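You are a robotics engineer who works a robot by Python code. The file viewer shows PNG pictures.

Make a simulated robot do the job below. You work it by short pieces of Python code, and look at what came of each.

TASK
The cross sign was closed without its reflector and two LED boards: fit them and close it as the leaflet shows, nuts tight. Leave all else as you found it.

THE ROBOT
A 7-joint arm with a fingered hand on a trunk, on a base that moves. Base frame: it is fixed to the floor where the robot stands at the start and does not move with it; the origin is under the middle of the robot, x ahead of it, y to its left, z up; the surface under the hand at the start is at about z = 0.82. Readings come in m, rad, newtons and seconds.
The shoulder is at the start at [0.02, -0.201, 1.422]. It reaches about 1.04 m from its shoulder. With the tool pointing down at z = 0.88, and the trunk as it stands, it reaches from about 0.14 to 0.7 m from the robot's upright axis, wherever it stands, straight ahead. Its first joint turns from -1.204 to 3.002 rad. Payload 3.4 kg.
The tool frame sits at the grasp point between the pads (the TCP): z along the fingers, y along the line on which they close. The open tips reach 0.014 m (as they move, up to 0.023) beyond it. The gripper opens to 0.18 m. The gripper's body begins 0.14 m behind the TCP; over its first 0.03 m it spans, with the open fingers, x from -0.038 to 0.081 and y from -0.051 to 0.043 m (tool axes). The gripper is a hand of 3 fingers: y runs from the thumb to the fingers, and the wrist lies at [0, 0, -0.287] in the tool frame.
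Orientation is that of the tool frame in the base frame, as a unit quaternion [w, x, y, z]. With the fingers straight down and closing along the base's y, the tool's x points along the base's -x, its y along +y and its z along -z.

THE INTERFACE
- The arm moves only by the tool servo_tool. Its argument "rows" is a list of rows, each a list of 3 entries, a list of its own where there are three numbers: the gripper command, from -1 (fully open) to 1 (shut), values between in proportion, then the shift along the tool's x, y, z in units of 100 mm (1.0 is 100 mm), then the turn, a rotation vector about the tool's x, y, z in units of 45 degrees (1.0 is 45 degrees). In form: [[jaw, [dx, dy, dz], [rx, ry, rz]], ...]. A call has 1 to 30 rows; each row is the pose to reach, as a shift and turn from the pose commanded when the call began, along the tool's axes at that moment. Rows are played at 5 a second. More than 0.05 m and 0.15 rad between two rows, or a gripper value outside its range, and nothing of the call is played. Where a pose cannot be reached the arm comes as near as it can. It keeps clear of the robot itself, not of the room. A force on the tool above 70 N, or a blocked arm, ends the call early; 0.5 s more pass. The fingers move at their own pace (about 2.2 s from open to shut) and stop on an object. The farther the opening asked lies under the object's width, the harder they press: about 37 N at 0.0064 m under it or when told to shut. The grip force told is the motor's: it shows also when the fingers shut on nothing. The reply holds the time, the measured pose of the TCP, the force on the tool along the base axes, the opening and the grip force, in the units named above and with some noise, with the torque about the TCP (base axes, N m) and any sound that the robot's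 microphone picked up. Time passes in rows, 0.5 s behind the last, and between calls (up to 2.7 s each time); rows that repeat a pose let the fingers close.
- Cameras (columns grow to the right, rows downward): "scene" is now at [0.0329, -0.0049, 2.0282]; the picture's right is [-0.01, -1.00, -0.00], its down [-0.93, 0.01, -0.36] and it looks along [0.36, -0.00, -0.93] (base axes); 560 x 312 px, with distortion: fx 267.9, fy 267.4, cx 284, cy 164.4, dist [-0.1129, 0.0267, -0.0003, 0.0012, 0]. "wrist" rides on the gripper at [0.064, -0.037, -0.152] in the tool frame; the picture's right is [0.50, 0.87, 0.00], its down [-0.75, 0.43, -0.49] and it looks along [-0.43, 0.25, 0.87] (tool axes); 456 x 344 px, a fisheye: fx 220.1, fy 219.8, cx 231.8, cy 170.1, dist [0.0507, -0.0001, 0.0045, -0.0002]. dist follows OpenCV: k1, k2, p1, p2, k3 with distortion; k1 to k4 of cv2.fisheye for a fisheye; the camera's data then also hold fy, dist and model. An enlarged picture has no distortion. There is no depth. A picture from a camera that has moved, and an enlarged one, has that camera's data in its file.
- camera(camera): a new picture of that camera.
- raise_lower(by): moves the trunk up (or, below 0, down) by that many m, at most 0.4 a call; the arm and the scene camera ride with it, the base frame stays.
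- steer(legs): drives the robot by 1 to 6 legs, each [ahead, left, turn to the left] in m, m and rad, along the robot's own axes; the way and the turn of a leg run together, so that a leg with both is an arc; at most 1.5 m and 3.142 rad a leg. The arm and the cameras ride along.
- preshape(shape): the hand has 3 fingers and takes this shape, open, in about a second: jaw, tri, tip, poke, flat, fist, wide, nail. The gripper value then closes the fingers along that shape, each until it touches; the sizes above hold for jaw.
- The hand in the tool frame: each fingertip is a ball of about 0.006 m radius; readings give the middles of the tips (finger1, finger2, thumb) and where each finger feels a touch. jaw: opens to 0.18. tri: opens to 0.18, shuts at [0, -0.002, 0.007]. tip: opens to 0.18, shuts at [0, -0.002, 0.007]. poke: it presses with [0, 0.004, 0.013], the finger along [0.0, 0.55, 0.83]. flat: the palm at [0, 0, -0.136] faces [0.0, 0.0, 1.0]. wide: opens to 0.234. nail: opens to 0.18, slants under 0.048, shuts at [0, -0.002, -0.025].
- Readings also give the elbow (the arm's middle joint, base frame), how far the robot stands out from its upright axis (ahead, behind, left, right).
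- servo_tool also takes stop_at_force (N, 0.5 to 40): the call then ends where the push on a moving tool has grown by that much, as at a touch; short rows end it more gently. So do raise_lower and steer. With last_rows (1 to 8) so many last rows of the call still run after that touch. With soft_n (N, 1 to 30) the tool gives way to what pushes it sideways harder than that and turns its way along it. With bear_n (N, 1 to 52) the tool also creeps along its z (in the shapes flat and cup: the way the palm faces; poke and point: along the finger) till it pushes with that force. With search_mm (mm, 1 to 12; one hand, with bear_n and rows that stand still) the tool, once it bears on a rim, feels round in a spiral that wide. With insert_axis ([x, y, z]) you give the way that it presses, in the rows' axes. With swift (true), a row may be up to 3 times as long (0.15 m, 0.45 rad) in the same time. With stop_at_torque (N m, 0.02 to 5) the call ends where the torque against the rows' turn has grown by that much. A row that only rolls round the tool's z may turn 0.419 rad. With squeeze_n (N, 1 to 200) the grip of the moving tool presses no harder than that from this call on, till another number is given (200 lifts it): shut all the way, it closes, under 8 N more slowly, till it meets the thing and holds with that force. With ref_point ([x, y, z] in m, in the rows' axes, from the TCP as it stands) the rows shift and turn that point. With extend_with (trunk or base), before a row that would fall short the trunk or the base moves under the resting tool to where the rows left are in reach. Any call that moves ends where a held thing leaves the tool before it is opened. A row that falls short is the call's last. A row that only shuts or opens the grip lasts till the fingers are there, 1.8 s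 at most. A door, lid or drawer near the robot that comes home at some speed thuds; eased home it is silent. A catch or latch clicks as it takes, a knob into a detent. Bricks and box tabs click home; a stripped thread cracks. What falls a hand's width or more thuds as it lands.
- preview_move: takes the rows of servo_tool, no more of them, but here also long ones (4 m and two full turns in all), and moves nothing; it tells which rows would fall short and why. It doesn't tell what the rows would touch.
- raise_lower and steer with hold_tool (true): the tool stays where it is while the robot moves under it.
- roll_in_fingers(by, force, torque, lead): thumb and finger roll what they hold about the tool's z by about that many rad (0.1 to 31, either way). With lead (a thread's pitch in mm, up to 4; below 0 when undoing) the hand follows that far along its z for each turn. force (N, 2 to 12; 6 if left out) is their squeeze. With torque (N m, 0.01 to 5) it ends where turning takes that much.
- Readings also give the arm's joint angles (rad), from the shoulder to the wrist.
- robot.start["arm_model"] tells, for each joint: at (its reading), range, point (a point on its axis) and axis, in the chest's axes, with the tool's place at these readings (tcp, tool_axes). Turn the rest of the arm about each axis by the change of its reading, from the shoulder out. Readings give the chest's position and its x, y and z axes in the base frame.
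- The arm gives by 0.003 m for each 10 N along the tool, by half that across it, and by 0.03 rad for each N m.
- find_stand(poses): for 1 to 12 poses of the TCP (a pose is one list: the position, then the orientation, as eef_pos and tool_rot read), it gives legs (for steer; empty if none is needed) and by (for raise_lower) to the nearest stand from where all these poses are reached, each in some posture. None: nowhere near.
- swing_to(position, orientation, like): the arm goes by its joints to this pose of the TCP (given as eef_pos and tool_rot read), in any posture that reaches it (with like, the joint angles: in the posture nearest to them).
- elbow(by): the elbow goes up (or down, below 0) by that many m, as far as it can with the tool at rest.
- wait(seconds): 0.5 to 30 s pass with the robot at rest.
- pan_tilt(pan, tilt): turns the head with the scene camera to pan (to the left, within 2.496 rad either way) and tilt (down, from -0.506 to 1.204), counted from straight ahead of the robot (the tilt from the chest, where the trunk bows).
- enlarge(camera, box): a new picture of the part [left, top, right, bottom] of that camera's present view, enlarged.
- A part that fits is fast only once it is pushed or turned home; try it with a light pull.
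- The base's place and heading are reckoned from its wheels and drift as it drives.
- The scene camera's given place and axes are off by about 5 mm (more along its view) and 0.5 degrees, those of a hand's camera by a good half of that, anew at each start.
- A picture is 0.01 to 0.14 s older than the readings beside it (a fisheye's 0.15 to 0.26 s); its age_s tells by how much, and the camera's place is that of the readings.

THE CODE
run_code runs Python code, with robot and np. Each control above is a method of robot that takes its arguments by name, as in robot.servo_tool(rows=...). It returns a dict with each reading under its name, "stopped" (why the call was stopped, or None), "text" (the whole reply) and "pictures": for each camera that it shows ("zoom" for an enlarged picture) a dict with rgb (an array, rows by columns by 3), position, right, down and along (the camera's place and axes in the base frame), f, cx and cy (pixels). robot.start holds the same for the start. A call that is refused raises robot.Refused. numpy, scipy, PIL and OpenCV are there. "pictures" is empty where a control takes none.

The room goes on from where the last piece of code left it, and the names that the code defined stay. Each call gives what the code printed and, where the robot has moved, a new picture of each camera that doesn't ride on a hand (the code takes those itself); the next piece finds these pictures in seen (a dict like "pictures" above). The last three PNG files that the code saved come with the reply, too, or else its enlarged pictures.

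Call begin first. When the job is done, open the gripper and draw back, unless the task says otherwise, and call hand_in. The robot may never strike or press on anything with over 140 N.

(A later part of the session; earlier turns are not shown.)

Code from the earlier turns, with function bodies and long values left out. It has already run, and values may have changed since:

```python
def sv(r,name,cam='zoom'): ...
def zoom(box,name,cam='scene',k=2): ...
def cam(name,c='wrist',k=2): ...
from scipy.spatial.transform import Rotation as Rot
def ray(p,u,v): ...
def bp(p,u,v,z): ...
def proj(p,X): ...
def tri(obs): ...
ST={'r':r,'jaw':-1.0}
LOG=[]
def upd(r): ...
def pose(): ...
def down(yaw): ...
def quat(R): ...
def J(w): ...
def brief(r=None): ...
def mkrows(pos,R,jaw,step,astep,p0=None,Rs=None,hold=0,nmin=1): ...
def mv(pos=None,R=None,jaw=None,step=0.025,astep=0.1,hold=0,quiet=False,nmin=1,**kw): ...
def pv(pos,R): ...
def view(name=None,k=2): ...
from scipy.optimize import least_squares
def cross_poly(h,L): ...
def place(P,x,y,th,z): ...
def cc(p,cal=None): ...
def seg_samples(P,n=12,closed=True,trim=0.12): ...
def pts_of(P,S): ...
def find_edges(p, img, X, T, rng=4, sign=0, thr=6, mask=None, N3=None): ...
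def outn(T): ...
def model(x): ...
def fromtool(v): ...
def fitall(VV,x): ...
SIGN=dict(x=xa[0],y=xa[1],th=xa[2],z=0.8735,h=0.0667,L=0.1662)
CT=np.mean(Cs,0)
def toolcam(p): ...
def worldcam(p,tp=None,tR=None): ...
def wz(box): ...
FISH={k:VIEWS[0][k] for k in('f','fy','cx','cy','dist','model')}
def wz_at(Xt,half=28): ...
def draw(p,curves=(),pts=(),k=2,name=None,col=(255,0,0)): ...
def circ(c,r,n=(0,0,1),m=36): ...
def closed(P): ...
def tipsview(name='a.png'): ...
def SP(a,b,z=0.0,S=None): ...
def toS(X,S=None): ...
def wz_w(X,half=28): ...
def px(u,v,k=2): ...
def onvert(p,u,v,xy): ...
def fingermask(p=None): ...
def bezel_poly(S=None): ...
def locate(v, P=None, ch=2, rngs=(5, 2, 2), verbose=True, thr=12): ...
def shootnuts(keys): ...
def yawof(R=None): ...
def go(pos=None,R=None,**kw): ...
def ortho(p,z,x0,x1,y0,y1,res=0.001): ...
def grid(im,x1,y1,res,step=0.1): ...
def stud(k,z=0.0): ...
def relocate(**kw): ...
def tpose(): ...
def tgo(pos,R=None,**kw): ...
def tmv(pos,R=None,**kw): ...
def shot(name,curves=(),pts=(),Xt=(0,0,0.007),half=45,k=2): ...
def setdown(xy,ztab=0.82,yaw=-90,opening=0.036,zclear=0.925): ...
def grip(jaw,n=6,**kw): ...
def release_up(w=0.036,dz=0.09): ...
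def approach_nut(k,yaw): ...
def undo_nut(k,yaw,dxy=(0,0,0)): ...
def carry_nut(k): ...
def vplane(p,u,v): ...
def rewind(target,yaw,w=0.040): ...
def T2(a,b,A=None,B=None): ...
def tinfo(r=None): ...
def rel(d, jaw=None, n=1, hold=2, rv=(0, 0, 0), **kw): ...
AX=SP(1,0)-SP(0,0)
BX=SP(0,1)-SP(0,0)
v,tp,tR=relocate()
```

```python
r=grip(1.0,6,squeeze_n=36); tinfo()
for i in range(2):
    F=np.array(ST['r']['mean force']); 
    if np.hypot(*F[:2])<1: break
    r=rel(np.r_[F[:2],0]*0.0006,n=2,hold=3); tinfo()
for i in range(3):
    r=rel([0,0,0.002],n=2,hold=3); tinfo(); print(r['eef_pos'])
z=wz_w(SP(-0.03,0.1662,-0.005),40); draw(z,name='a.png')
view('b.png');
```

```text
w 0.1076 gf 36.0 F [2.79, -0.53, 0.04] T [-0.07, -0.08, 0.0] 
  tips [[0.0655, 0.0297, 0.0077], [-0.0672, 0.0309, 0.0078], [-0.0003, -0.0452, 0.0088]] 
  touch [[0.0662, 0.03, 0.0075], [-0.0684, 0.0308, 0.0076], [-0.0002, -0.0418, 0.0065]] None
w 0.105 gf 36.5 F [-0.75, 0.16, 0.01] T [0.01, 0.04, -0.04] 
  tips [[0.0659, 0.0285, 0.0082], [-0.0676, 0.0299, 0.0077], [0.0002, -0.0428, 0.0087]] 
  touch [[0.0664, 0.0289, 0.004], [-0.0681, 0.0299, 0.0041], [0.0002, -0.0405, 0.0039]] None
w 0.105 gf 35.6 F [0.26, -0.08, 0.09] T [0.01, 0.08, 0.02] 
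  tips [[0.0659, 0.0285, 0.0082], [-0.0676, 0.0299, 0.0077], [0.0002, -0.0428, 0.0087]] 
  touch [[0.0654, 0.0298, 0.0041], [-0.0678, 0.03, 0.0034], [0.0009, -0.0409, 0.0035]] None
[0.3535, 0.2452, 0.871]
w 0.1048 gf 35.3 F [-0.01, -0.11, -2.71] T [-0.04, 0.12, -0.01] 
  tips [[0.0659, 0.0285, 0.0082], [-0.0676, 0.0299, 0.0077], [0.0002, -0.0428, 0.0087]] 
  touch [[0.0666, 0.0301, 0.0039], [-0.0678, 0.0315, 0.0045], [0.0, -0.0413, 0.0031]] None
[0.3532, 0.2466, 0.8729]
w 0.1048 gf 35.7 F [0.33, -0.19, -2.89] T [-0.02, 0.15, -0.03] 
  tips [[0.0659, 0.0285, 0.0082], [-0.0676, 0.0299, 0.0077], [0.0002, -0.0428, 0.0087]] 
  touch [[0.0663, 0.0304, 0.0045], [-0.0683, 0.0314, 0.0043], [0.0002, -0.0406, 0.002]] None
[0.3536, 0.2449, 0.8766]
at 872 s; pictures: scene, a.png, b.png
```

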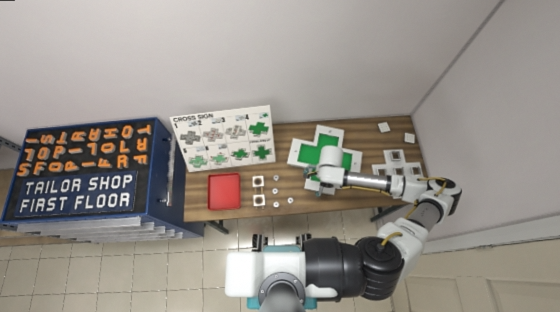

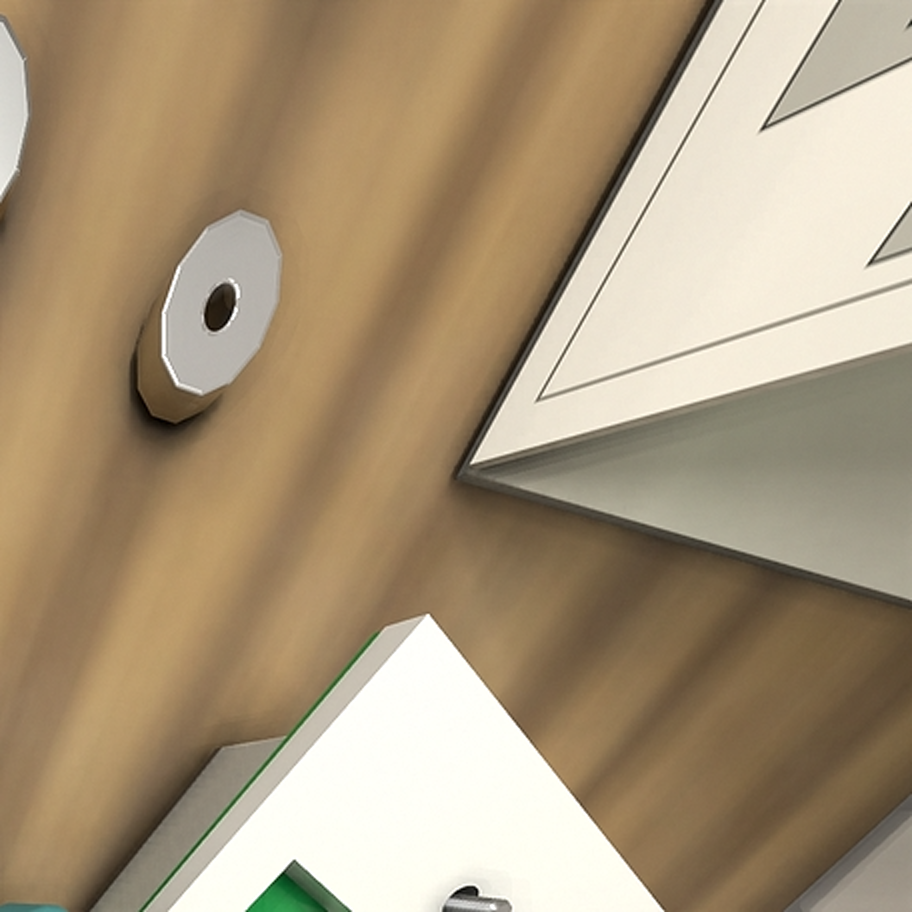

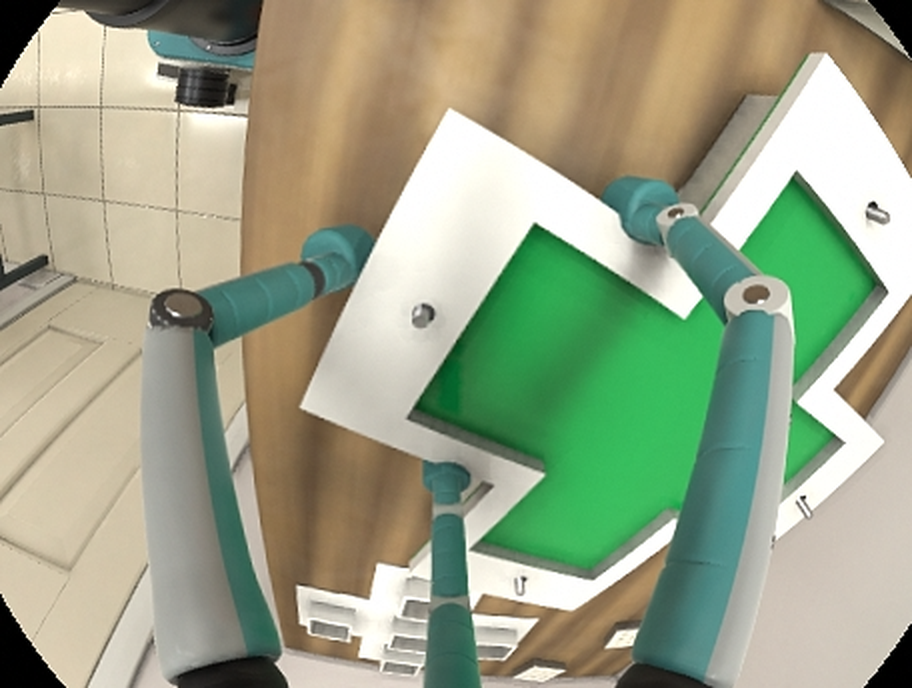

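```python
def fit_held(T0,v=None,P=None,ch=2,rngs=(6,3,2),thr=10,name=None,sign=-1):
    # T0=(t,Rot): plate frame (origin top centre, z up) in the tool frame
    v=v or view(); tc=toolcam(v); P=np.c_[cross_poly(SIGN['h'],SIGN['L']),np.zeros(12)] if P is None else P
    X0,T_=pts_of(P,seg_samples(P,16)); N0=outn(T_); img=v['rgb'][...,ch].astype(float) if isinstance(ch,int) else ch(v['rgb'].astype(float))
    t,R=T0; m=fingermask()
    for rng in rngs:
        X=R.apply(X0)+t; N=R.apply(N0); e,n,ok=find_edges(tc,img,X,R.apply(T_),rng,sign,thr,m,N); ok&=((X-CT)*N).sum(1)>0
        f=lambda c:np.r_[((proj(tc,(Rot.from_rotvec(c[3:])*R).apply(X0[ok])+t+c[:3])-e[ok])*n[ok]).sum(1),c*3]
        s=least_squares(f,np.zeros(6),loss='soft_l1',f_scale=0.2,x_scale=1e-3); t=t+s.x[:3]; R=Rot.from_rotvec(s.x[3:])*R
    nrm=R.apply([0,0,-1]); print('held: n',ok.sum(),'res',np.median(np.abs(f(s.x)[:-6])).round(2),'centre',t,'tilt deg (x,y)',np.degrees(nrm[:2]).round(2),'a axis',R.apply([1,0,0]))
    if name: draw(tc,[closed(R.apply(P)+t)],name=name)
    return t,R
HP=(np.array([0,0.123,-0.002]),Rot.from_matrix(np.array([[0,1,0],[1,0,0],[0,0,-1.]]).T))
HP=fit_held(HP)
for i in range(3):
    r=rel([0,0,0.004],n=3,hold=4); tinfo(); print(r['eef_pos']); HP=fit_held(HP,name='b.png')
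```

```text
held: n 62 res 0.03 centre [-0.0006  0.1249 -0.0024] tilt deg (x,y) [-0.07 -1.89] a axis [-0.0011  0.9995  0.0329]
w 0.104 gf 35.9 F [0.47, -0.4, -2.74] T [-0.03, 0.14, 0.0] 
  tips [[0.0659, 0.0285, 0.0082], [-0.0676, 0.0299, 0.0077], [0.0002, -0.0428, 0.0087]] 
  touch [[0.0656, 0.0299, 0.0038], [-0.0684, 0.0303, 0.0046], [-0.0005, -0.0407, 0.0005]] None
[0.354, 0.2447, 0.8788]
held: n 53 res 0.02 centre [-0.0006  0.1249 -0.001 ] tilt deg (x,y) [-0.07 -2.72] a axis [-0.0006  0.9989  0.0474]
w 0.1034 gf 35.8 F [0.19, -0.02, -2.82] T [0.02, 0.11, 0.01] 
  tips [[0.0659, 0.0285, 0.0082], [-0.0676, 0.0299, 0.0077], [-0.0003, -0.0418, 0.008]] 
  touch [[0.0659, 0.0307, 0.0037], [-0.0675, 0.031, 0.0035], [-0.0003, -0.0415, -0.0011]] None
[0.3538, 0.2455, 0.8841]
held: n 54 res 0.03 centre [-0.0007  0.125   0.0007] tilt deg (x,y) [-0.07 -3.91] a axis [-0.0013  0.9977  0.0682]
w 0.1029 gf 35.9 F [-0.29, -0.04, -2.96] T [-0.04, 0.06, 0.04] 
  tips [[0.0659, 0.0285, 0.0082], [-0.0676, 0.0299, 0.0077], [-0.0003, -0.0418, 0.008]] 
  touch [[0.0662, 0.03, 0.0037], [-0.068, 0.0303, 0.0037], [0.0008, -0.0412, -0.0013]] None
[0.3536, 0.2458, 0.8869]
held: n 56 res 0.03 centre [-0.0006  0.1252  0.0022] tilt deg (x,y) [-0.07 -4.86] a axis [-0.0012  0.9964  0.0849]
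at 877 s; pictures: scene, b.png
```

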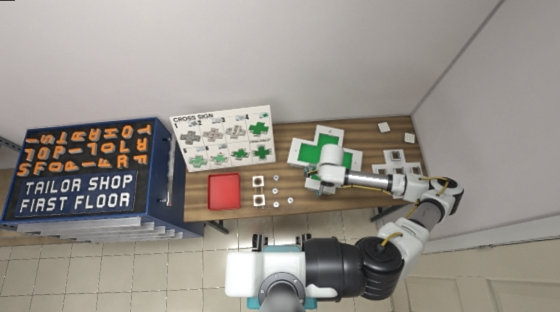

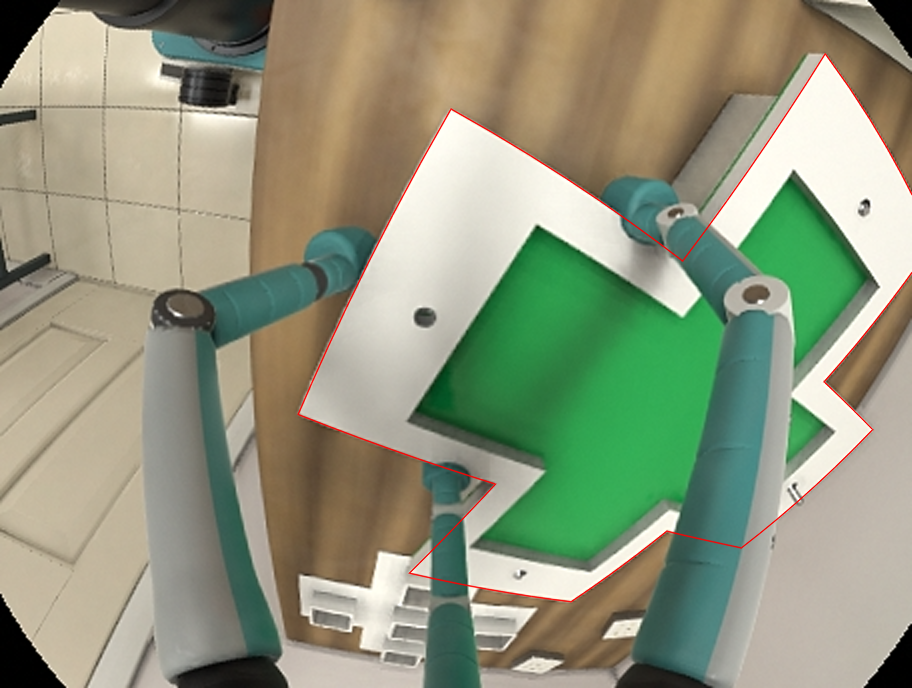

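```python
for i in range(4):
    r=rel([0,0,-0.004],n=3,hold=3,stop_at_force=6); tinfo(); print(r['eef_pos'])
    if r['stopped']: break
HP=fit_held(HP,name='b.png')
```

```text
w 0.1029 gf 36.3 F [-0.44, 0.08, -2.44] T [-0.02, 0.01, 0.03] 
  tips [[0.0659, 0.0285, 0.0082], [-0.0676, 0.0299, 0.0077], [-0.0003, -0.0418, 0.008]] 
  touch [[0.0659, 0.0305, 0.004], [-0.0681, 0.0314, 0.0038], [0.0007, -0.0414, -0.001]] None
[0.3526, 0.2456, 0.8833]
w 0.1028 gf 36.2 F [-0.49, 0.19, -2.41] T [-0.02, -0.09, 0.02] 
  tips [[0.0659, 0.0285, 0.0082], [-0.0676, 0.0299, 0.0077], [-0.0003, -0.0418, 0.008]] 
  touch [[0.0659, 0.0294, 0.0036], [-0.0678, 0.0311, 0.0032], [-0.0001, -0.0411, -0.0007]] None
[0.3534, 0.2466, 0.8797]
w 0.1016 gf 35.5 F [-0.2, -0.72, -2.45] T [0.01, -0.02, -0.01] 
  tips [[0.0659, 0.0285, 0.0082], [-0.0658, 0.0305, 0.0086], [-0.0003, -0.0418, 0.008]] 
  touch [[0.0659, 0.0302, 0.0016], [-0.0686, 0.0309, 0.0014], [0.0006, -0.0409, -0.0007]] None
[0.3545, 0.2461, 0.875]
w 0.1005 gf 35.7 F [-0.44, -2.3, -2.0] T [0.1, 0.0, -0.05] 
  tips [[0.0648, 0.0293, 0.0075], [-0.0666, 0.0291, 0.0075], [-0.0006, -0.0411, 0.0083]] 
  touch [[0.0659, 0.0298, 0.0012], [-0.0677, 0.0306, -0.0001], [0.0002, -0.0412, -0.0024]] None
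[0.3535, 0.2456, 0.872]
held: n 25 res 0.05 centre [-0.0008  0.0954 -0.0069] tilt deg (x,y) [-0.36 -2.13] a axis [0.0042 0.9993 0.0371]
at 883 s; pictures: scene, b.png
```

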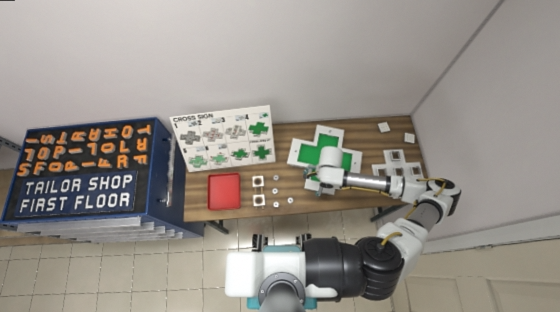

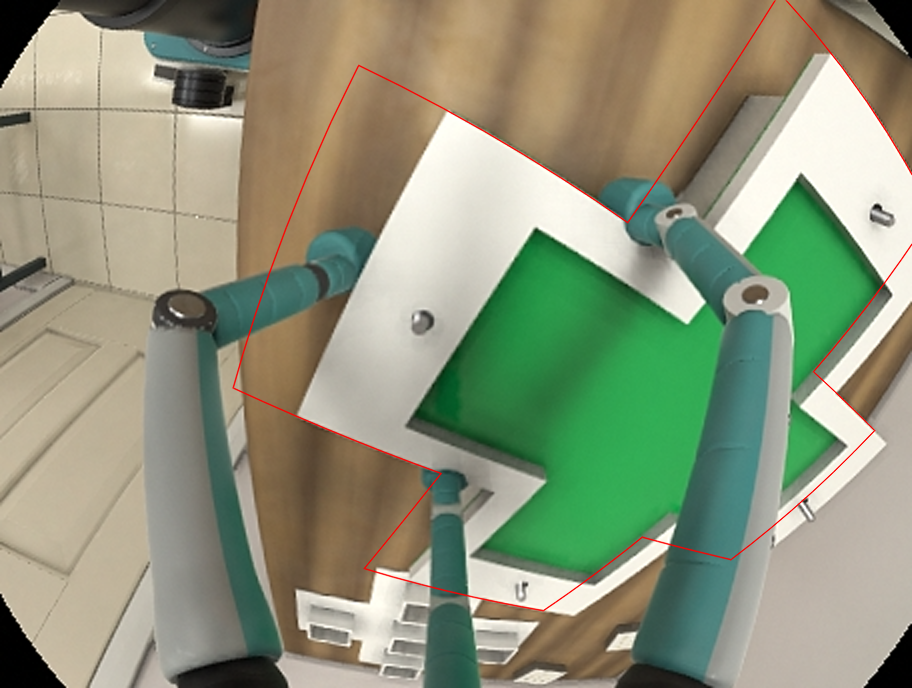

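```python
r=grip(1.0,3,squeeze_n=15); tinfo()
for i in range(3):
    r=rel([0,0,-0.002],n=2,hold=3,stop_at_force=5); tinfo(); print(r['eef_pos'])
    if r['stopped'] or r.get('mean force',[0,0,0])[2]>-0.7: break
r=grip(J(0.135),5); tinfo()
r=grip(J(0.17),5); tinfo()
v,tp,tR=relocate(); print(toS(tp)); draw(worldcam(v,tp,tR),[closed(bezel_poly())],name='a.png')
tc=toolcam(FISH)
def onplane(u,v,az,off):
    n=np.array([np.sin(az),-np.cos(az),0]); d=ray(tc,*px(u,v)); t=(off-n@CT)/(n@d); X=CT+t*d; return np.array([X@[np.cos(az),np.sin(az),0],X[2]])
for nm,pts in(('w .036',[(583,266),(682,316)]),('w .18',[(709,216),(756,304)]),('w .171 jaw',[(711,215),(765,303)])):
    print(nm,[onplane(u,v,np.radians(30),o) for (u,v),o in zip(pts,(0.007,0.009))])
```

```text
w 0.1077 gf 18.1 F [-0.11, -1.63, -1.99] T [0.07, 0.02, 0.01] 
  tips [[0.0652, 0.0259, 0.0083], [-0.0662, 0.0265, 0.0071], [0.0003, -0.048, 0.0089]] 
  touch [[0.0656, 0.026, 0.0019], [-0.0686, 0.0284, 0.0006], None] stopped in row 3: the held thing left the tool; the commanded pose is now the measured one
w 0.1137 gf 15.5 F [1.0, -1.0, -2.4] T [0.07, 0.08, -0.04] 
  tips [[0.0652, 0.0259, 0.0083], [-0.0662, 0.0265, 0.0071], [-0.0004, -0.0513, 0.0091]] 
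  touch [[0.0656, 0.0282, 0.0022], [-0.0677, 0.0275, 0.0015], None] stopped in row 3: the held thing left the tool; the commanded pose is now the measured one
[0.3536, 0.246, 0.8697]
w 0.1367 gf 0.1 F [-2.38, -0.46, -1.85] T [0.04, 0.14, -0.06] 
  tips [[0.0683, 0.0391, 0.0059], [-0.0683, 0.0385, 0.0067], [-0.0002, -0.0731, 0.0064]] 
  touch [[0.0664, 0.0394, 0.0025], [-0.0681, 0.0393, 0.0023], None] None
w 0.17 gf 0.0 F [-1.06, -0.3, -0.74] T [0.02, -0.01, 0.0] 
  tips [[0.0793, 0.0455, 0.0082], [-0.0785, 0.0456, 0.0077], [-0.0003, -0.0908, 0.0078]] 
  touch None None
locate n 69 med res 0.04 true-read [-0.4114 -1.0253  0.9478] rot [ 0.01 -0.14 -0.04]
[-0.1286  0.0003 -0.0029]
w .036 [array([ 0.0498, -0.0222]), array([ 0.0615, -0.0725])]
w .18 [array([ 0.0911, -0.0307]), array([ 0.0753, -0.0805])]
w .171 jaw [array([ 0.0918, -0.0307]), array([ 0.0768, -0.0815])]
at 890 s; pictures: scene, a.png
```

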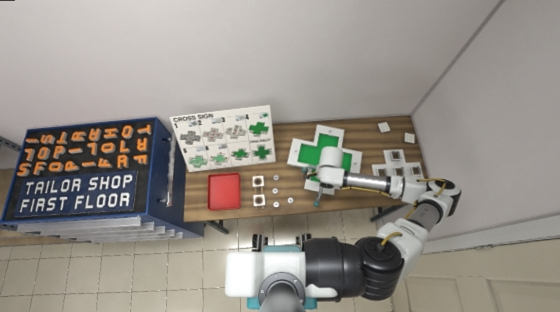

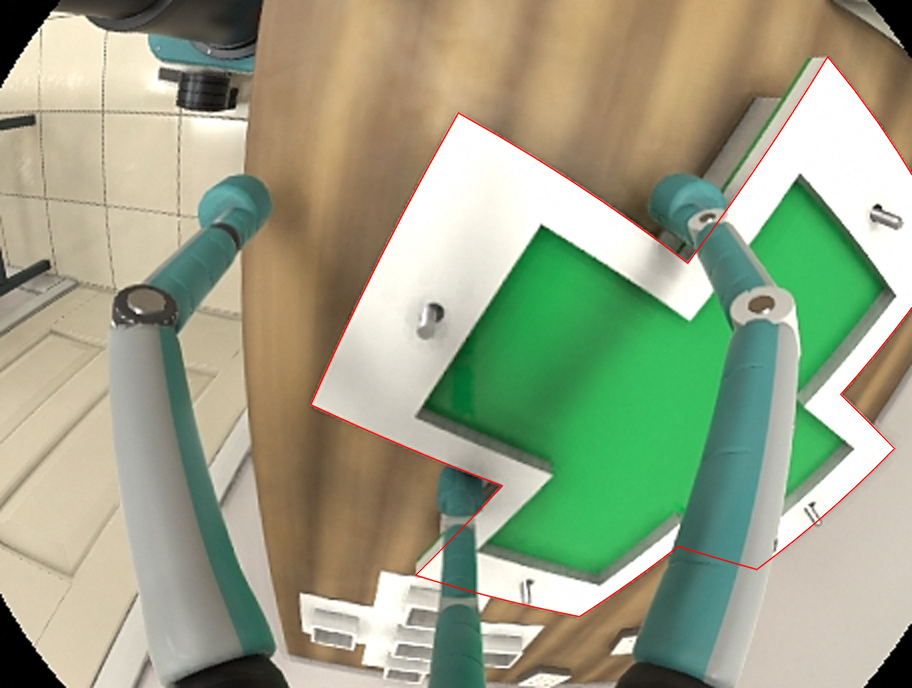

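```python
print([l for t in LOG if t for l in t.split('\n') if 'sound' in l or 'heard' in l or 'thud' in l or 'click' in l])
p,R=pose(); mv(p+[0,0,0.07],R,step=0.008,quiet=True,stop_at_force=5)
DG=(AX+BX)/np.sqrt(2); YD=np.degrees(SIGN['th'])+45-90
go(SP(0,0,0.07)-DG*0.059,down(YD),quiet=True)
r=upd(robot.preshape(shape='wide')); ST['jaw']=-1.0
for j in(-1,-0.9,-0.8,-0.7,-0.6,-1):
    r=grip(j,4); print(j,r['width'],r['fingertips'])
v,tp,tR=relocate(); draw(worldcam(v,tp,tR),[closed(bezel_poly())],name='a.png'); tipsview('b.png')
```

```text
[]
-1 0.2337 [[0.1068, 0.0621, -0.0104], [-0.1067, 0.0618, -0.0097], [-0.0001, -0.1248, -0.0088]]
-0.9 0.2216 [[0.102, 0.059, -0.0077], [-0.1007, 0.0588, -0.0067], [0.0002, -0.1167, -0.0064]]
-0.8 0.2114 [[0.0956, 0.0559, -0.0011], [-0.0957, 0.0558, -0.0019], [0.0004, -0.112, -0.0034]]
-0.7 0.1986 [[0.0907, 0.0526, 0.0014], [-0.091, 0.0532, 0.0021], [0.0002, -0.106, 0.0021]]
-0.6 0.1888 [[0.0863, 0.0496, 0.005], [-0.0868, 0.0498, 0.0048], [0.0001, -0.1002, 0.0051]]
-1 0.233 [[0.1088, 0.0624, -0.0095], [-0.1083, 0.0628, -0.01], [-0.0005, -0.1243, -0.0095]]
locate n 100 med res 0.06 true-read [-2.8747 -0.676  -0.066 ] rot [-0.12 -0.07  0.11]
at 906 s; pictures: scene, a.png, b.png
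```

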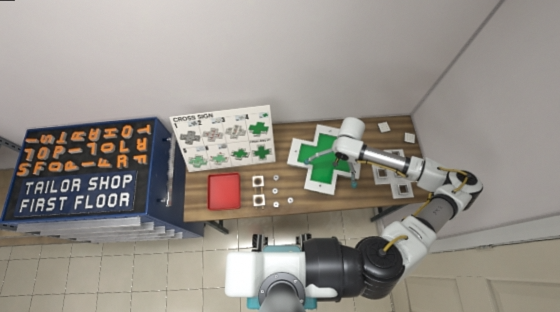

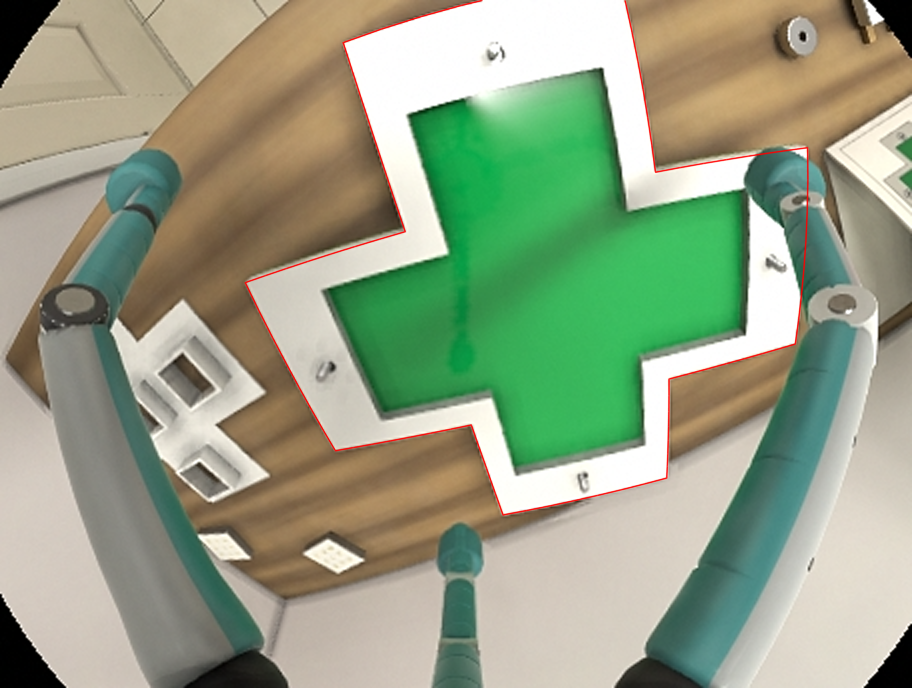

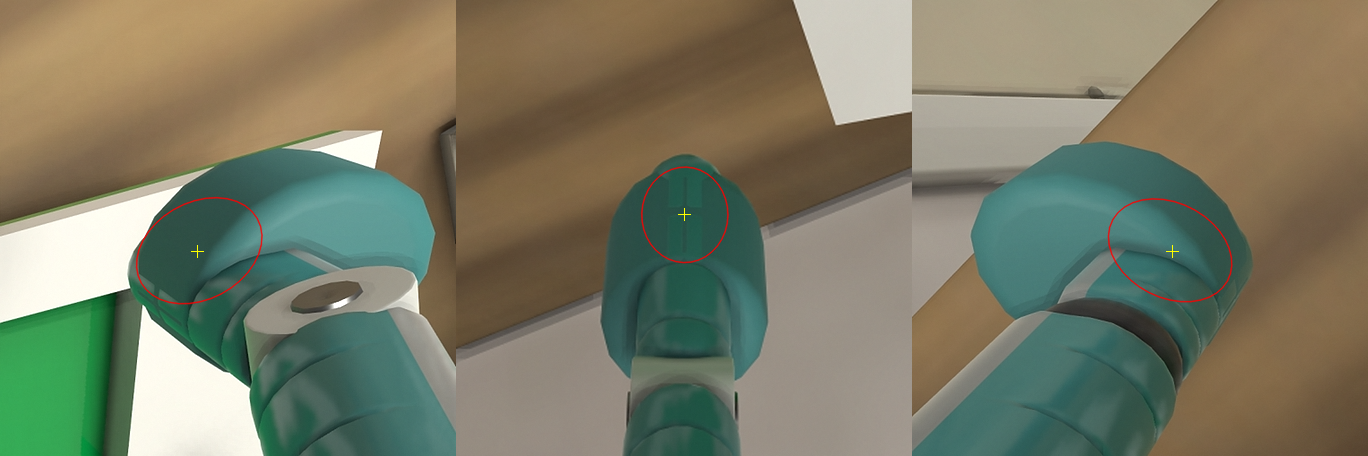

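```python
G=SP(0,0)-DG*0.059
tgo(G+[0,0,0.012],down(YD),quiet=True); v,tp,tR=relocate(); print(toS(tp)-toS(G))
tgo(G+[0,0,0.006],down(YD),quiet=True); v,tp,tR=relocate(); print(toS(tp)-toS(G))
r=tmv(G+[0,0,-0.0125],down(YD),step=0.002,stop_at_force=3.5); tinfo()
v,tp,tR=relocate(); print(toS(tp)-toS(G))
for t in ST['r']['fingertips']: print(toS(tp+tR.apply(t)))
tipsview('b.png')
```

```text
locate n 73 med res 0.05 true-read [-1.4862 -1.7294  0.3182] rot [-0.05 -0.02  0.02]
[ 0.0026 -0.0003  0.0123]
locate n 69 med res 0.05 true-read [-0.901  -1.6499  0.4245] rot [ 0.01 -0.04  0.01]
[0.0005 0.0003 0.0063]
t 913.3 pos [0.4258 0.1856 0.8598] ypr [-57.9  -0.1   0.2] F [0.0, -0.3, -0.6] T [0.03, 0.03, -0.01] w 0.2331 gf 0.1 stop None
   q [0.986, 0.942, -1.616, 1.983, 1.021, -1.253, 0.574] elbow [0.1978, -0.0723, 1.2789] out [0.577, 0.27, 0.262, 0.571]
   > joints allow a turn about the tool's z of: [3.84, -3.665]
w 0.2331 gf 0.1 F [0.0, -0.3, -0.6] T [0.03, 0.03, -0.01] 
  tips [[0.1088, 0.0624, -0.0095], [-0.1083, 0.0628, -0.01], [-0.0005, -0.1243, -0.0095]] 
  touch None None
locate n 61 med res 0.06 true-read [-1.6937 -1.338   1.3607] rot [-0.09 -0.09  0.05]
[-0.0006 -0.0001 -0.0124]
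[-0.0758  0.079  -0.0027]
[ 0.0788 -0.0734 -0.0022]
[-0.1294 -0.1306 -0.0034]
at 914 s; pictures: scene, b.png
```

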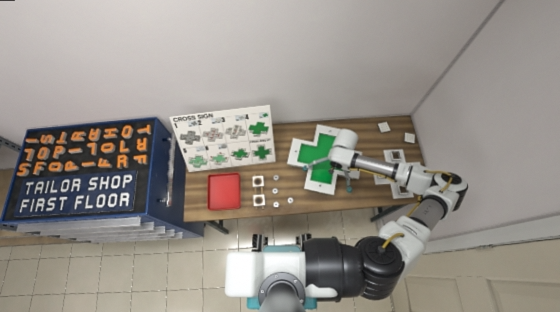

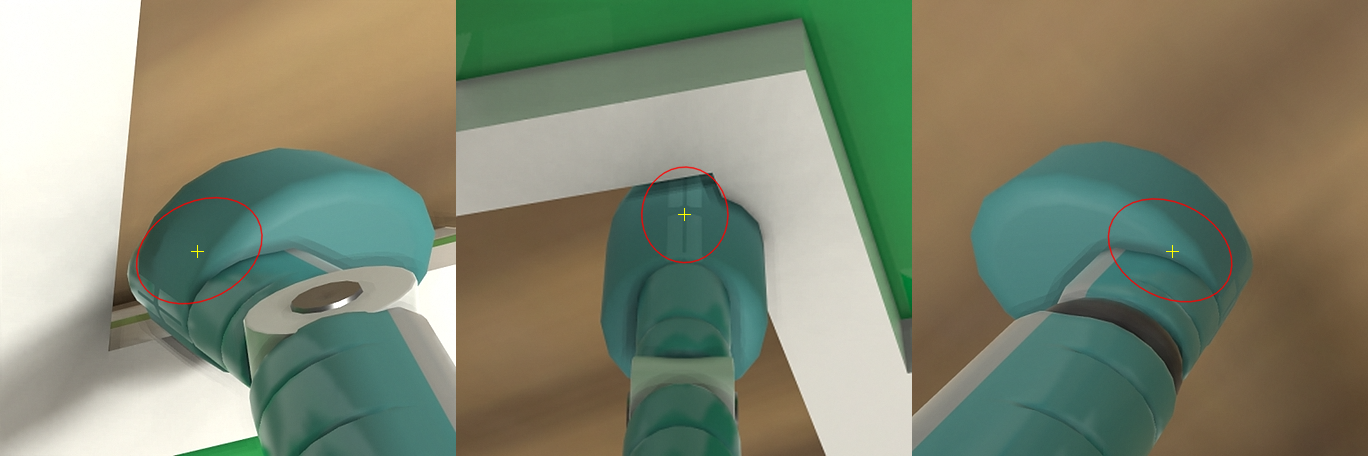

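```python
def null_side(nmax=3,gain=0.0006,tol=1.0,verbose=True):
    for i in range(nmax):
        r=ST['r']; F=np.array(r.get('mean force',r['force']))
        if np.hypot(*F[:2])<tol: break
        rel(np.r_[F[:2],0]*gain,n=1,hold=3)
    if verbose: tinfo(); print('  ',ST['r']['eef_pos'])
r=grip(-0.85,4,squeeze_n=8); tinfo()
r=grip(-0.7,4,squeeze_n=8); tinfo()
r=grip(-0.4,5,squeeze_n=12); tinfo(); null_side()
v,tp,tR=relocate(); print(toS(tp)-toS(G))
for t in ST['r']['fingertips']: print(toS(tp+tR.apply(t)))
tipsview('b.png')
```

```text
w 0.2187 gf 7.8 F [1.27, 0.53, 1.4] T [0.07, -0.13, 0.0] 
  tips [[0.1017, 0.0566, -0.0065], [-0.1022, 0.056, -0.0072], [0.0003, -0.1037, -0.0012]] 
  touch [[0.0975, 0.055, -0.0106], [-0.0987, 0.0549, -0.0106], None] None
w 0.2187 gf 8.8 F [2.01, 0.96, 3.02] T [0.1, -0.12, -0.05] 
  tips [[0.1016, 0.056, -0.0059], [-0.1022, 0.056, -0.0072], [0.0003, -0.1037, -0.0012]] 
  touch [[0.0978, 0.0551, -0.0106], [-0.0991, 0.055, -0.011], None] None
w 0.187 gf 12.3 F [3.43, 1.87, 3.13] T [0.11, -0.09, -0.04] 
  tips [[0.1004, 0.0542, -0.0061], [-0.1023, 0.0543, -0.007], [0.0005, -0.0979, 0.0008]] 
  touch [[0.0973, 0.0535, -0.0108], [-0.0976, 0.0538, -0.0099], None] None
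w 0.187 gf 11.8 F [0.66, 0.54, 4.76] T [0.13, -0.2, -0.03] 
  tips [[0.1011, 0.0528, -0.0061], [-0.1023, 0.0525, -0.0055], [0.0005, -0.0979, 0.0008]] 
  touch [[0.0977, 0.0516, -0.0102], [-0.0978, 0.0524, -0.0099], None] None
   [0.429, 0.1885, 0.8626]
locate n 60 med res 0.05 true-read [ 1.4793 -0.5563  0.1506] rot [-0.04 -0.04 -0.09]
[ 0.0048  0.0048 -0.0108]
[-0.0716  0.0717 -0.0041]
[ 0.0721 -0.0713 -0.0042]
[-0.1062 -0.1061 -0.013 ]
at 934 s; pictures: scene, b.png
```

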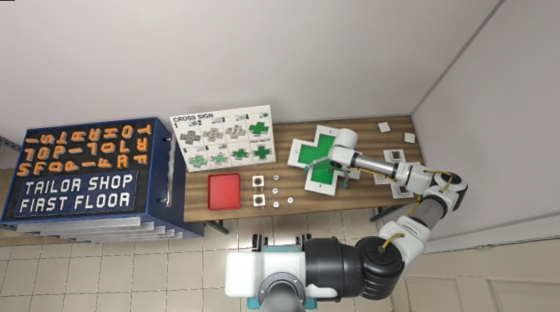

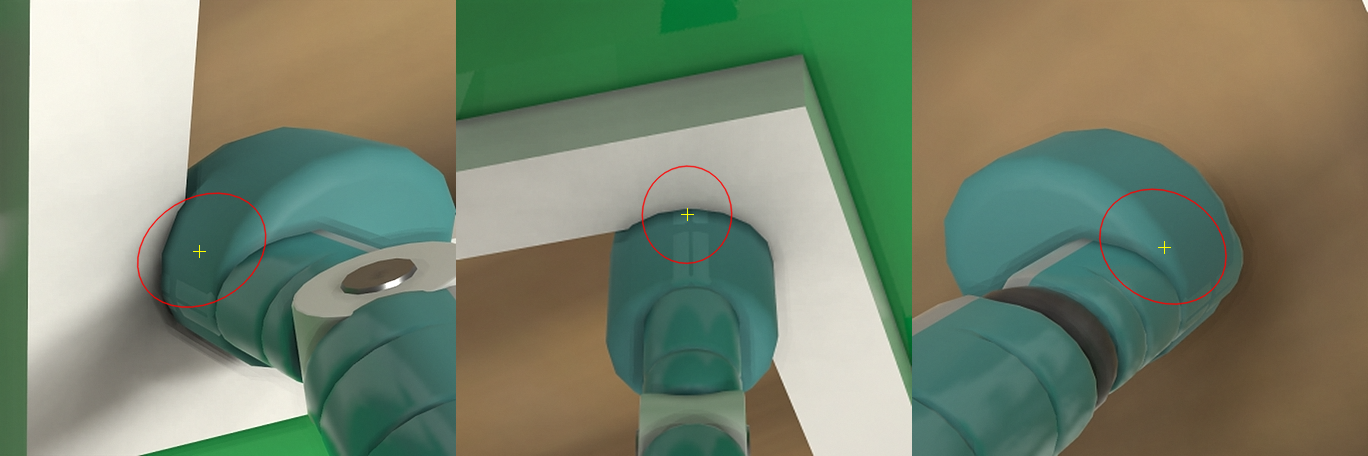

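```python
r=grip(1.0,5,squeeze_n=20); tinfo(); null_side()
for i in range(4):
    r=rel([0,0,0.002],n=2,hold=3); tinfo(); print(r['eef_pos'])
null_side()
Rg=Rot.from_matrix(np.array([[-1,1,0],[1,1,0],[0,0,-np.sqrt(2)]]).T/np.sqrt(2))
p,R=pose(); Rg=down(YD).inv()*Rot.from_euler('z',SIGN['th'])
HP=fit_held((np.array([0,0.05,-0.0095]),Rg),name='a.png')
```

```text
w 0.1813 gf 20.2 F [3.6, 2.19, 5.62] T [0.17, -0.19, -0.07] 
  tips [[0.1002, 0.05, -0.0049], [-0.1005, 0.0492, -0.0053], [0.0002, -0.0841, 0.0055]] 
  touch [[0.0981, 0.0485, -0.0101], [-0.0979, 0.0489, -0.0082], None] None
w 0.1813 gf 20.0 F [0.99, 0.94, 5.64] T [0.15, -0.24, -0.02] 
  tips [[0.0995, 0.0478, -0.0053], [-0.1003, 0.0488, -0.0052], [0.0002, -0.0841, 0.0055]] 
  touch [[0.0972, 0.0467, -0.0078], [-0.0983, 0.0472, -0.0093], None] None
   [0.4337, 0.1914, 0.8621]
w 0.1813 gf 19.9 F [0.88, 0.32, 4.19] T [0.12, -0.18, -0.05] 
  tips [[0.0995, 0.0478, -0.0053], [-0.1011, 0.0477, -0.0042], [0.0002, -0.0841, 0.0055]] 
  touch [[0.0966, 0.0465, -0.008], [-0.0975, 0.0468, -0.0089], None] None
[0.4343, 0.1909, 0.8628]
w 0.1813 gf 19.9 F [1.39, 1.32, 1.99] T [0.04, -0.05, -0.02] 
  tips [[0.0995, 0.0478, -0.0053], [-0.1011, 0.0477, -0.0042], [0.0002, -0.0841, 0.0055]] 
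  touch [[0.0968, 0.047, -0.0081], [-0.0977, 0.0466, -0.0081], None] None
[0.4345, 0.1906, 0.8633]
w 0.181 gf 19.7 F [0.99, 1.5, -1.05] T [-0.02, 0.03, 0.0] 
  tips [[0.1017, 0.0471, -0.0055], [-0.0996, 0.0471, -0.0042], [0.0002, -0.0841, 0.0055]] 
  touch [[0.0975, 0.0465, -0.0088], [-0.0974, 0.0469, -0.008], None] None
[0.4337, 0.1894, 0.8652]
w 0.181 gf 20.4 F [2.7, 1.24, -2.5] T [-0.12, 0.07, -0.06] 
  tips [[0.1017, 0.0471, -0.0055], [-0.0996, 0.0471, -0.0042], [0.0002, -0.0841, 0.0055]] 
  touch [[0.0972, 0.0465, -0.0094], [-0.0976, 0.0474, -0.0084], None] None
[0.4339, 0.1903, 0.866]
w 0.1807 gf 20.1 F [0.48, 0.36, -2.24] T [-0.02, 0.04, -0.03] 
  tips [[0.1001, 0.0455, -0.0037], [-0.1007, 0.0456, -0.0041], [0.0002, -0.0841, 0.0055]] 
  touch [[0.0967, 0.0461, -0.0076], [-0.0972, 0.0466, -0.0086], None] None
   [0.4347, 0.1901, 0.8679]
held: n 57 res 0.08 centre [-0.0003  0.0461 -0.008 ] tilt deg (x,y) [ 0.19 -0.96] a axis [-0.7095  0.7046  0.0142]
at 955 s; pictures: scene, a.png
```

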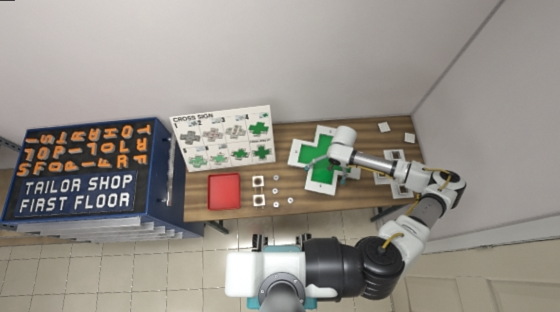

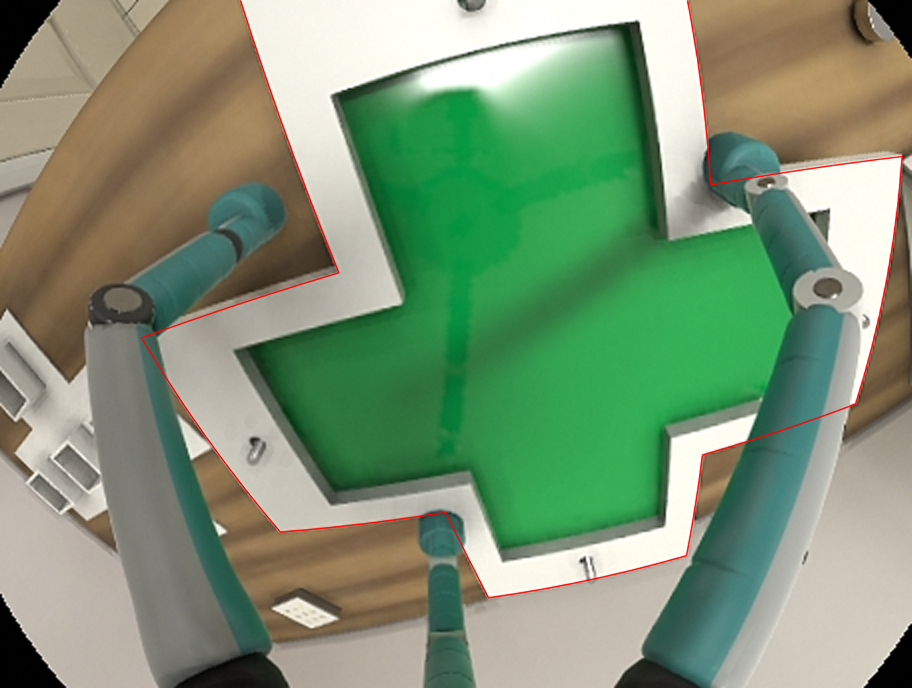

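```python
for i in range(2):
    r=rel([0,0,0.004],n=3,hold=3); tinfo(); print(r['eef_pos']); HP=fit_held(HP)
r=upd(robot.wait(seconds=8)); tinfo(); HP=fit_held(HP,name='a.png')
z=wz_at(HP[0]+HP[1].apply([-0.0667,-0.0667,-0.008]),40); draw(z,name='b.png');
```

```text
w 0.1807 gf 20.5 F [0.27, 0.19, -1.96] T [-0.05, 0.07, 0.0] 
  tips [[0.1001, 0.0455, -0.0037], [-0.1007, 0.0456, -0.0041], [0.0002, -0.0841, 0.0055]] 
  touch [[0.0972, 0.0459, -0.0088], [-0.0975, 0.0456, -0.0085], None] None
[0.4352, 0.1908, 0.8712]
held: n 57 res 0.04 centre [ 0.0002  0.0458 -0.008 ] tilt deg (x,y) [ 0.11 -2.37] a axis [-0.7086  0.7049  0.0306]
w 0.1807 gf 20.1 F [0.22, 0.53, -2.07] T [-0.06, 0.09, -0.02] 
  tips [[0.1003, 0.0452, -0.0047], [-0.0992, 0.0455, -0.0044], [0.0002, -0.0841, 0.0055]] 
  touch [[0.098, 0.0461, -0.0092], [-0.0976, 0.0464, -0.0079], None] None
[0.4352, 0.1909, 0.875]
held: n 57 res 0.07 centre [ 0.0001  0.0459 -0.0079] tilt deg (x,y) [ 0.18 -2.77] a axis [-0.709   0.7043  0.0362]
w 0.1807 gf 19.9 F [0.24, 0.03, -2.03] T [-0.12, 0.1, -0.06] 
  tips [[0.1001, 0.046, -0.0036], [-0.0992, 0.0455, -0.0044], [0.0002, -0.0841, 0.0055]] 
  touch [[0.0971, 0.0462, -0.0092], [-0.0971, 0.046, -0.0081], None] None
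held: n 57 res 0.06 centre [ 0.0001  0.0458 -0.0079] tilt deg (x,y) [ 0.15 -2.75] a axis [-0.709   0.7043  0.0357]
at 972 s; pictures: scene, a.png, b.png
```

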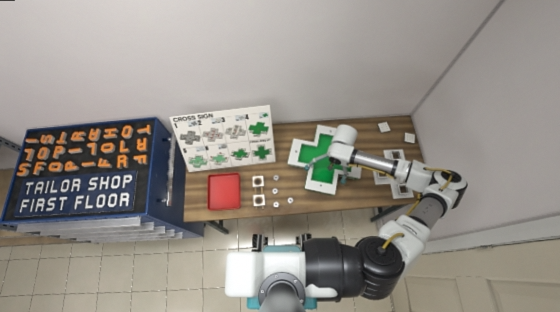

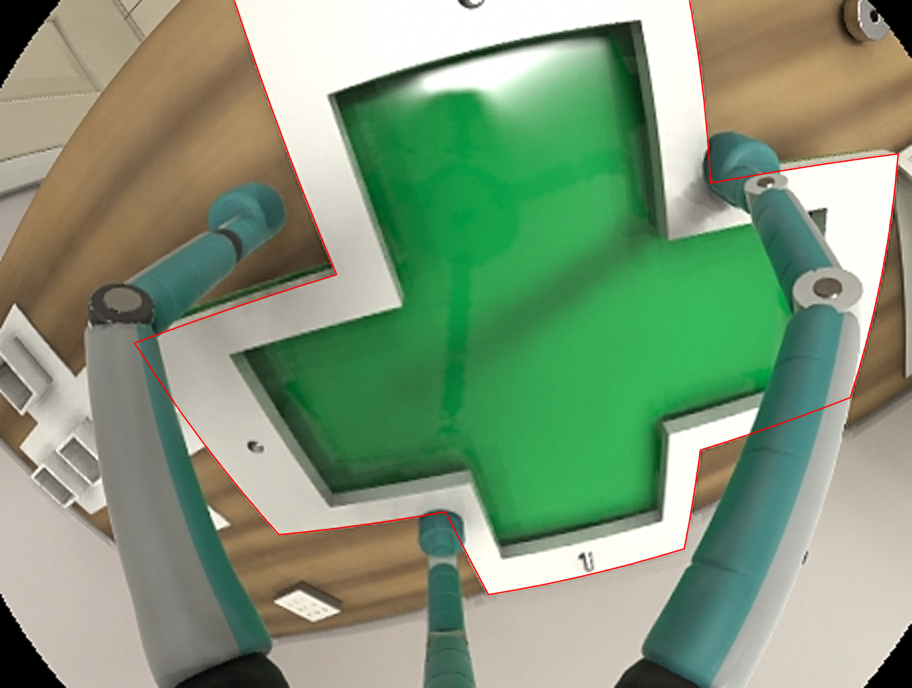

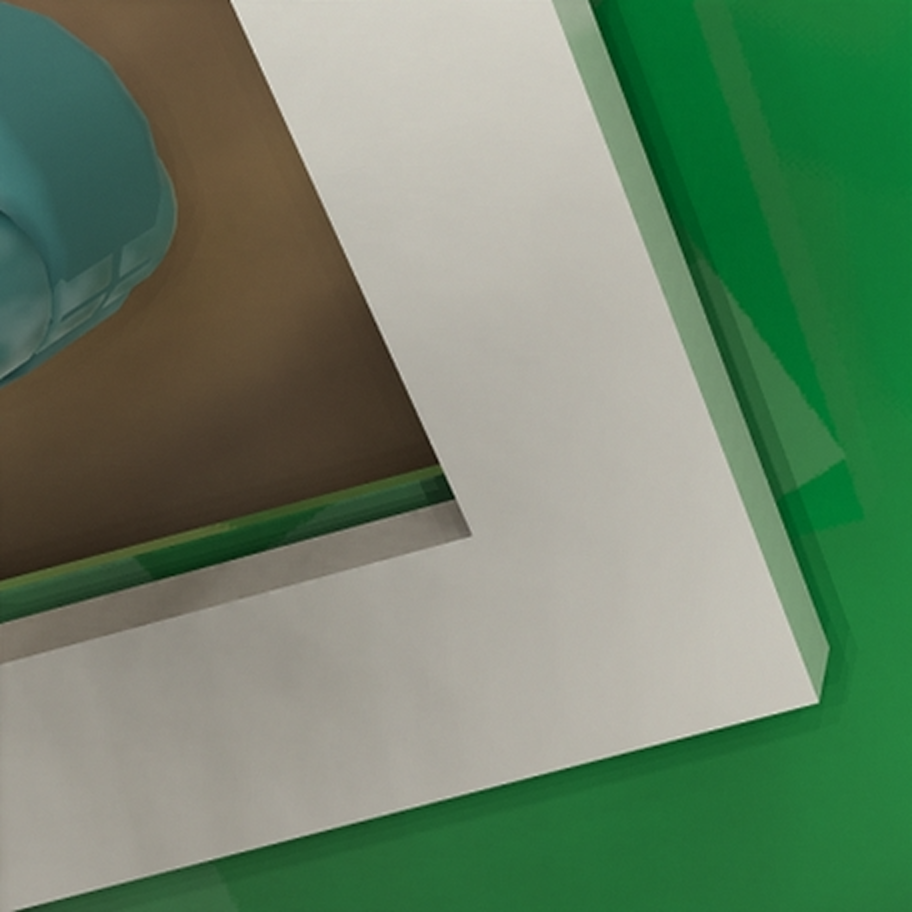

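```python
from scipy.optimize import linprog
from scipy.spatial import ConvexHull
def incross(a,b,h,L): a=np.abs(a);b=np.abs(b); return ((a<h)&(b<L))|((a<L)&(b<h))
def rectpts(c,th,ha,hb,fill=False,st=0.004):
    A,B=np.meshgrid(np.arange(-ha,ha+1e-6,st),np.arange(-hb,hb+1e-6,st)); A=A.ravel();B=B.ravel()
    if not fill:
        t=np.arange(-1,1.001,0.025); A=np.r_[t*ha,t*ha,0*t+ha,0*t-ha];B=np.r_[0*t+hb,0*t-hb,t*hb,t*hb]
    c_,s_=np.cos(th),np.sin(th); return np.c_[c[0]+c_*A-s_*B,c[1]+s_*A+c_*B]
th4=np.radians(4)
sup=[np.c_[rectpts((0.3255,0.685),th4,0.083,0.074),np.full(324,0.840)]]
for c in((0.3707,0.5293),(0.2802,0.5231)):
    P=rectpts(c,th4,0.024,0.024,True); sup.append(np.c_[P,np.full(len(P),0.836)])
NUTP=[(0.3943,0.445),(0.3297,0.450),(0.2645,0.4454),(0.2853,0.38)]
for c in NUTP: sup.append(circ([*c,0.835],0.008,m=10))
sup=np.vstack(sup)
def leaf_clear(P,z=0.85): # distance ahead to the leaflet
    xl=0.4747+(P[:,1]-0.448)*(-0.1026)+0.4*(0.84-0.8215); d=xl-P[:,0]; dy=np.maximum(0.448-P[:,1],0)
    return np.min(np.where(dy>0,np.hypot(np.maximum(d,0),dy),d))
def outline(x,y,th,h=0.0667,L=0.1662):
    P=place(cross_poly(h,L),x,y,th,0); return pts_of(P,seg_samples(P,15,trim=0))[0][:,:2]
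OS=outline(SIGN['x']+0.002,SIGN['y']+0.001,SIGN['th']); OH=outline(SIGN['x']+0.002,SIGN['y']+0.001,SIGN['th'],0.054,0.154)
def mind(A,B): return np.sqrt(((A[:,None]-B[None])**2).sum(2)).min()
res_=[]
for thd in range(-40,50,5):
  th=np.radians(thd);c_,s_=np.cos(th),np.sin(th)
  for x_ in np.arange(0.26,0.32,0.005):
    for y_ in np.arange(0.47,0.70,0.005):
        O=outline(x_,y_,th); lc=leaf_clear(O)
        if lc<0.015: continue
        d=sup[:,:2]-[x_,y_]; a=d@[c_,s_]; b=d@[-s_,c_]
        m=incross(a,b,0.0637,0.163)&~incross(a,b,0.0495,0.1255)
        if m.sum()<3: continue
        Q=d[m]; zq=sup[m,2]
        try: H=ConvexHull(Q)
        except: continue
        marg=-H.equations[:,2].max()
        if marg<0.015: continue
        sc=mind(O,OS)
        if sc<0.015: continue
        lp=linprog([0,0,1],A_ub=-np.c_[Q,np.ones(len(Q))],b_ub=-zq,bounds=[(None,None)]*3)
        res_.append((marg,thd,x_,y_,lc,sc,np.degrees(np.hypot(*lp.x[:2])),lp.x[2]))
res_.sort(reverse=True)
for q in res_[:15]: print(np.round(q,3))
```

```text
[0.037 5.    0.285 0.58  0.015 0.088 1.265 0.838]
[0.036 5.    0.285 0.575 0.016 0.087 1.272 0.838]
[  0.036 -40.      0.285   0.575   0.017   0.077   1.4     0.838]
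[  0.036 -40.      0.285   0.57    0.018   0.073   1.375   0.838]
[  0.035 -40.      0.29    0.55    0.015   0.057   1.391   0.838]
[  0.035 -40.      0.285   0.565   0.019   0.07    1.368   0.838]
[  0.035 -40.      0.285   0.56    0.019   0.067   1.373   0.838]
[  0.035 -40.      0.285   0.58    0.017   0.08    1.435   0.838]
[  0.035 -40.      0.29    0.545   0.016   0.054   1.417   0.838]
[  0.035 -40.      0.285   0.555   0.02    0.064   1.388   0.838]
[0.034 5.    0.285 0.57  0.017 0.085 1.282 0.838]
[ 0.034 45.     0.285  0.545  0.015  0.057  1.39   0.838]
[  0.034 -40.      0.28    0.645   0.015   0.127   1.434   0.839]
[  0.033 -35.      0.285   0.56    0.015   0.064   1.424   0.838]
[0.033 5.    0.28  0.61  0.017 0.105 1.273 0.838]
at 972 s; pictures: none, as the robot has not moved
```

```python
def plate_world():
    p,R=pose(); return p+R.apply(HP[0]), R*HP[1]
def tool_for(c,Rw):
    Rt=Rw*HP[1].inv(); return np.array(c)-Rt.apply(HP[0]),Rt
def RZ(deg): return Rot.from_euler('z',deg,degrees=True)
def pinfo():
    c,Rw=plate_world(); print('plate',c,'ypr',Rw.as_euler('zyx',degrees=True).round(2))
c,Rw=plate_world(); pinfo(); th0=Rw.as_euler('zyx',degrees=True)[0]
r=mv(*tool_for(c+[0,0,0.004],RZ(th0)),nmin=5,hold=3,stop_at_force=4,quiet=True); tinfo(); HP=fit_held(HP); pinfo()
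c,Rw=plate_world()
r=mv(*tool_for([c[0],c[1],0.925],RZ(th0)),step=0.003,hold=3,stop_at_force=4,quiet=True); tinfo(); HP=fit_held(HP,name='a.png'); pinfo()
```

```text
plate [0.4739 0.2154 0.8828] ypr [-12.87   2.41  -1.34]
w 0.1806 gf 19.9 F [0.18, -0.37, -1.76] T [-0.06, 0.08, 0.0] 
  tips [[0.1004, 0.045, -0.0035], [-0.1002, 0.0449, -0.0041], [0.0002, -0.0841, 0.0055]] 
  touch [[0.0967, 0.0455, -0.0091], [-0.0972, 0.0457, -0.008], None] None
held: n 56 res 0.05 centre [ 0.0004  0.0455 -0.0079] tilt deg (x,y) [ 0.12 -2.72] a axis [-0.7074  0.7059  0.0351]
plate [0.4737 0.2151 0.8875] ypr [-13.08   0.12  -0.1 ]
w 0.1806 gf 19.7 F [-0.09, 0.17, -2.25] T [-0.05, 0.11, 0.01] 
  tips [[0.1004, 0.045, -0.0035], [-0.1002, 0.0449, -0.0041], [0.0002, -0.0841, 0.0055]] 
  touch [[0.0966, 0.0452, -0.0078], [-0.0966, 0.0461, -0.0086], None] None
held: n 57 res 0.05 centre [ 0.0001  0.0456 -0.0077] tilt deg (x,y) [ 0.22 -2.57] a axis [-0.708   0.7054  0.0344]
plate [0.4722 0.2151 0.9257] ypr [-12.61  -0.55   0.64]
at 981 s; pictures: scene, a.png
```

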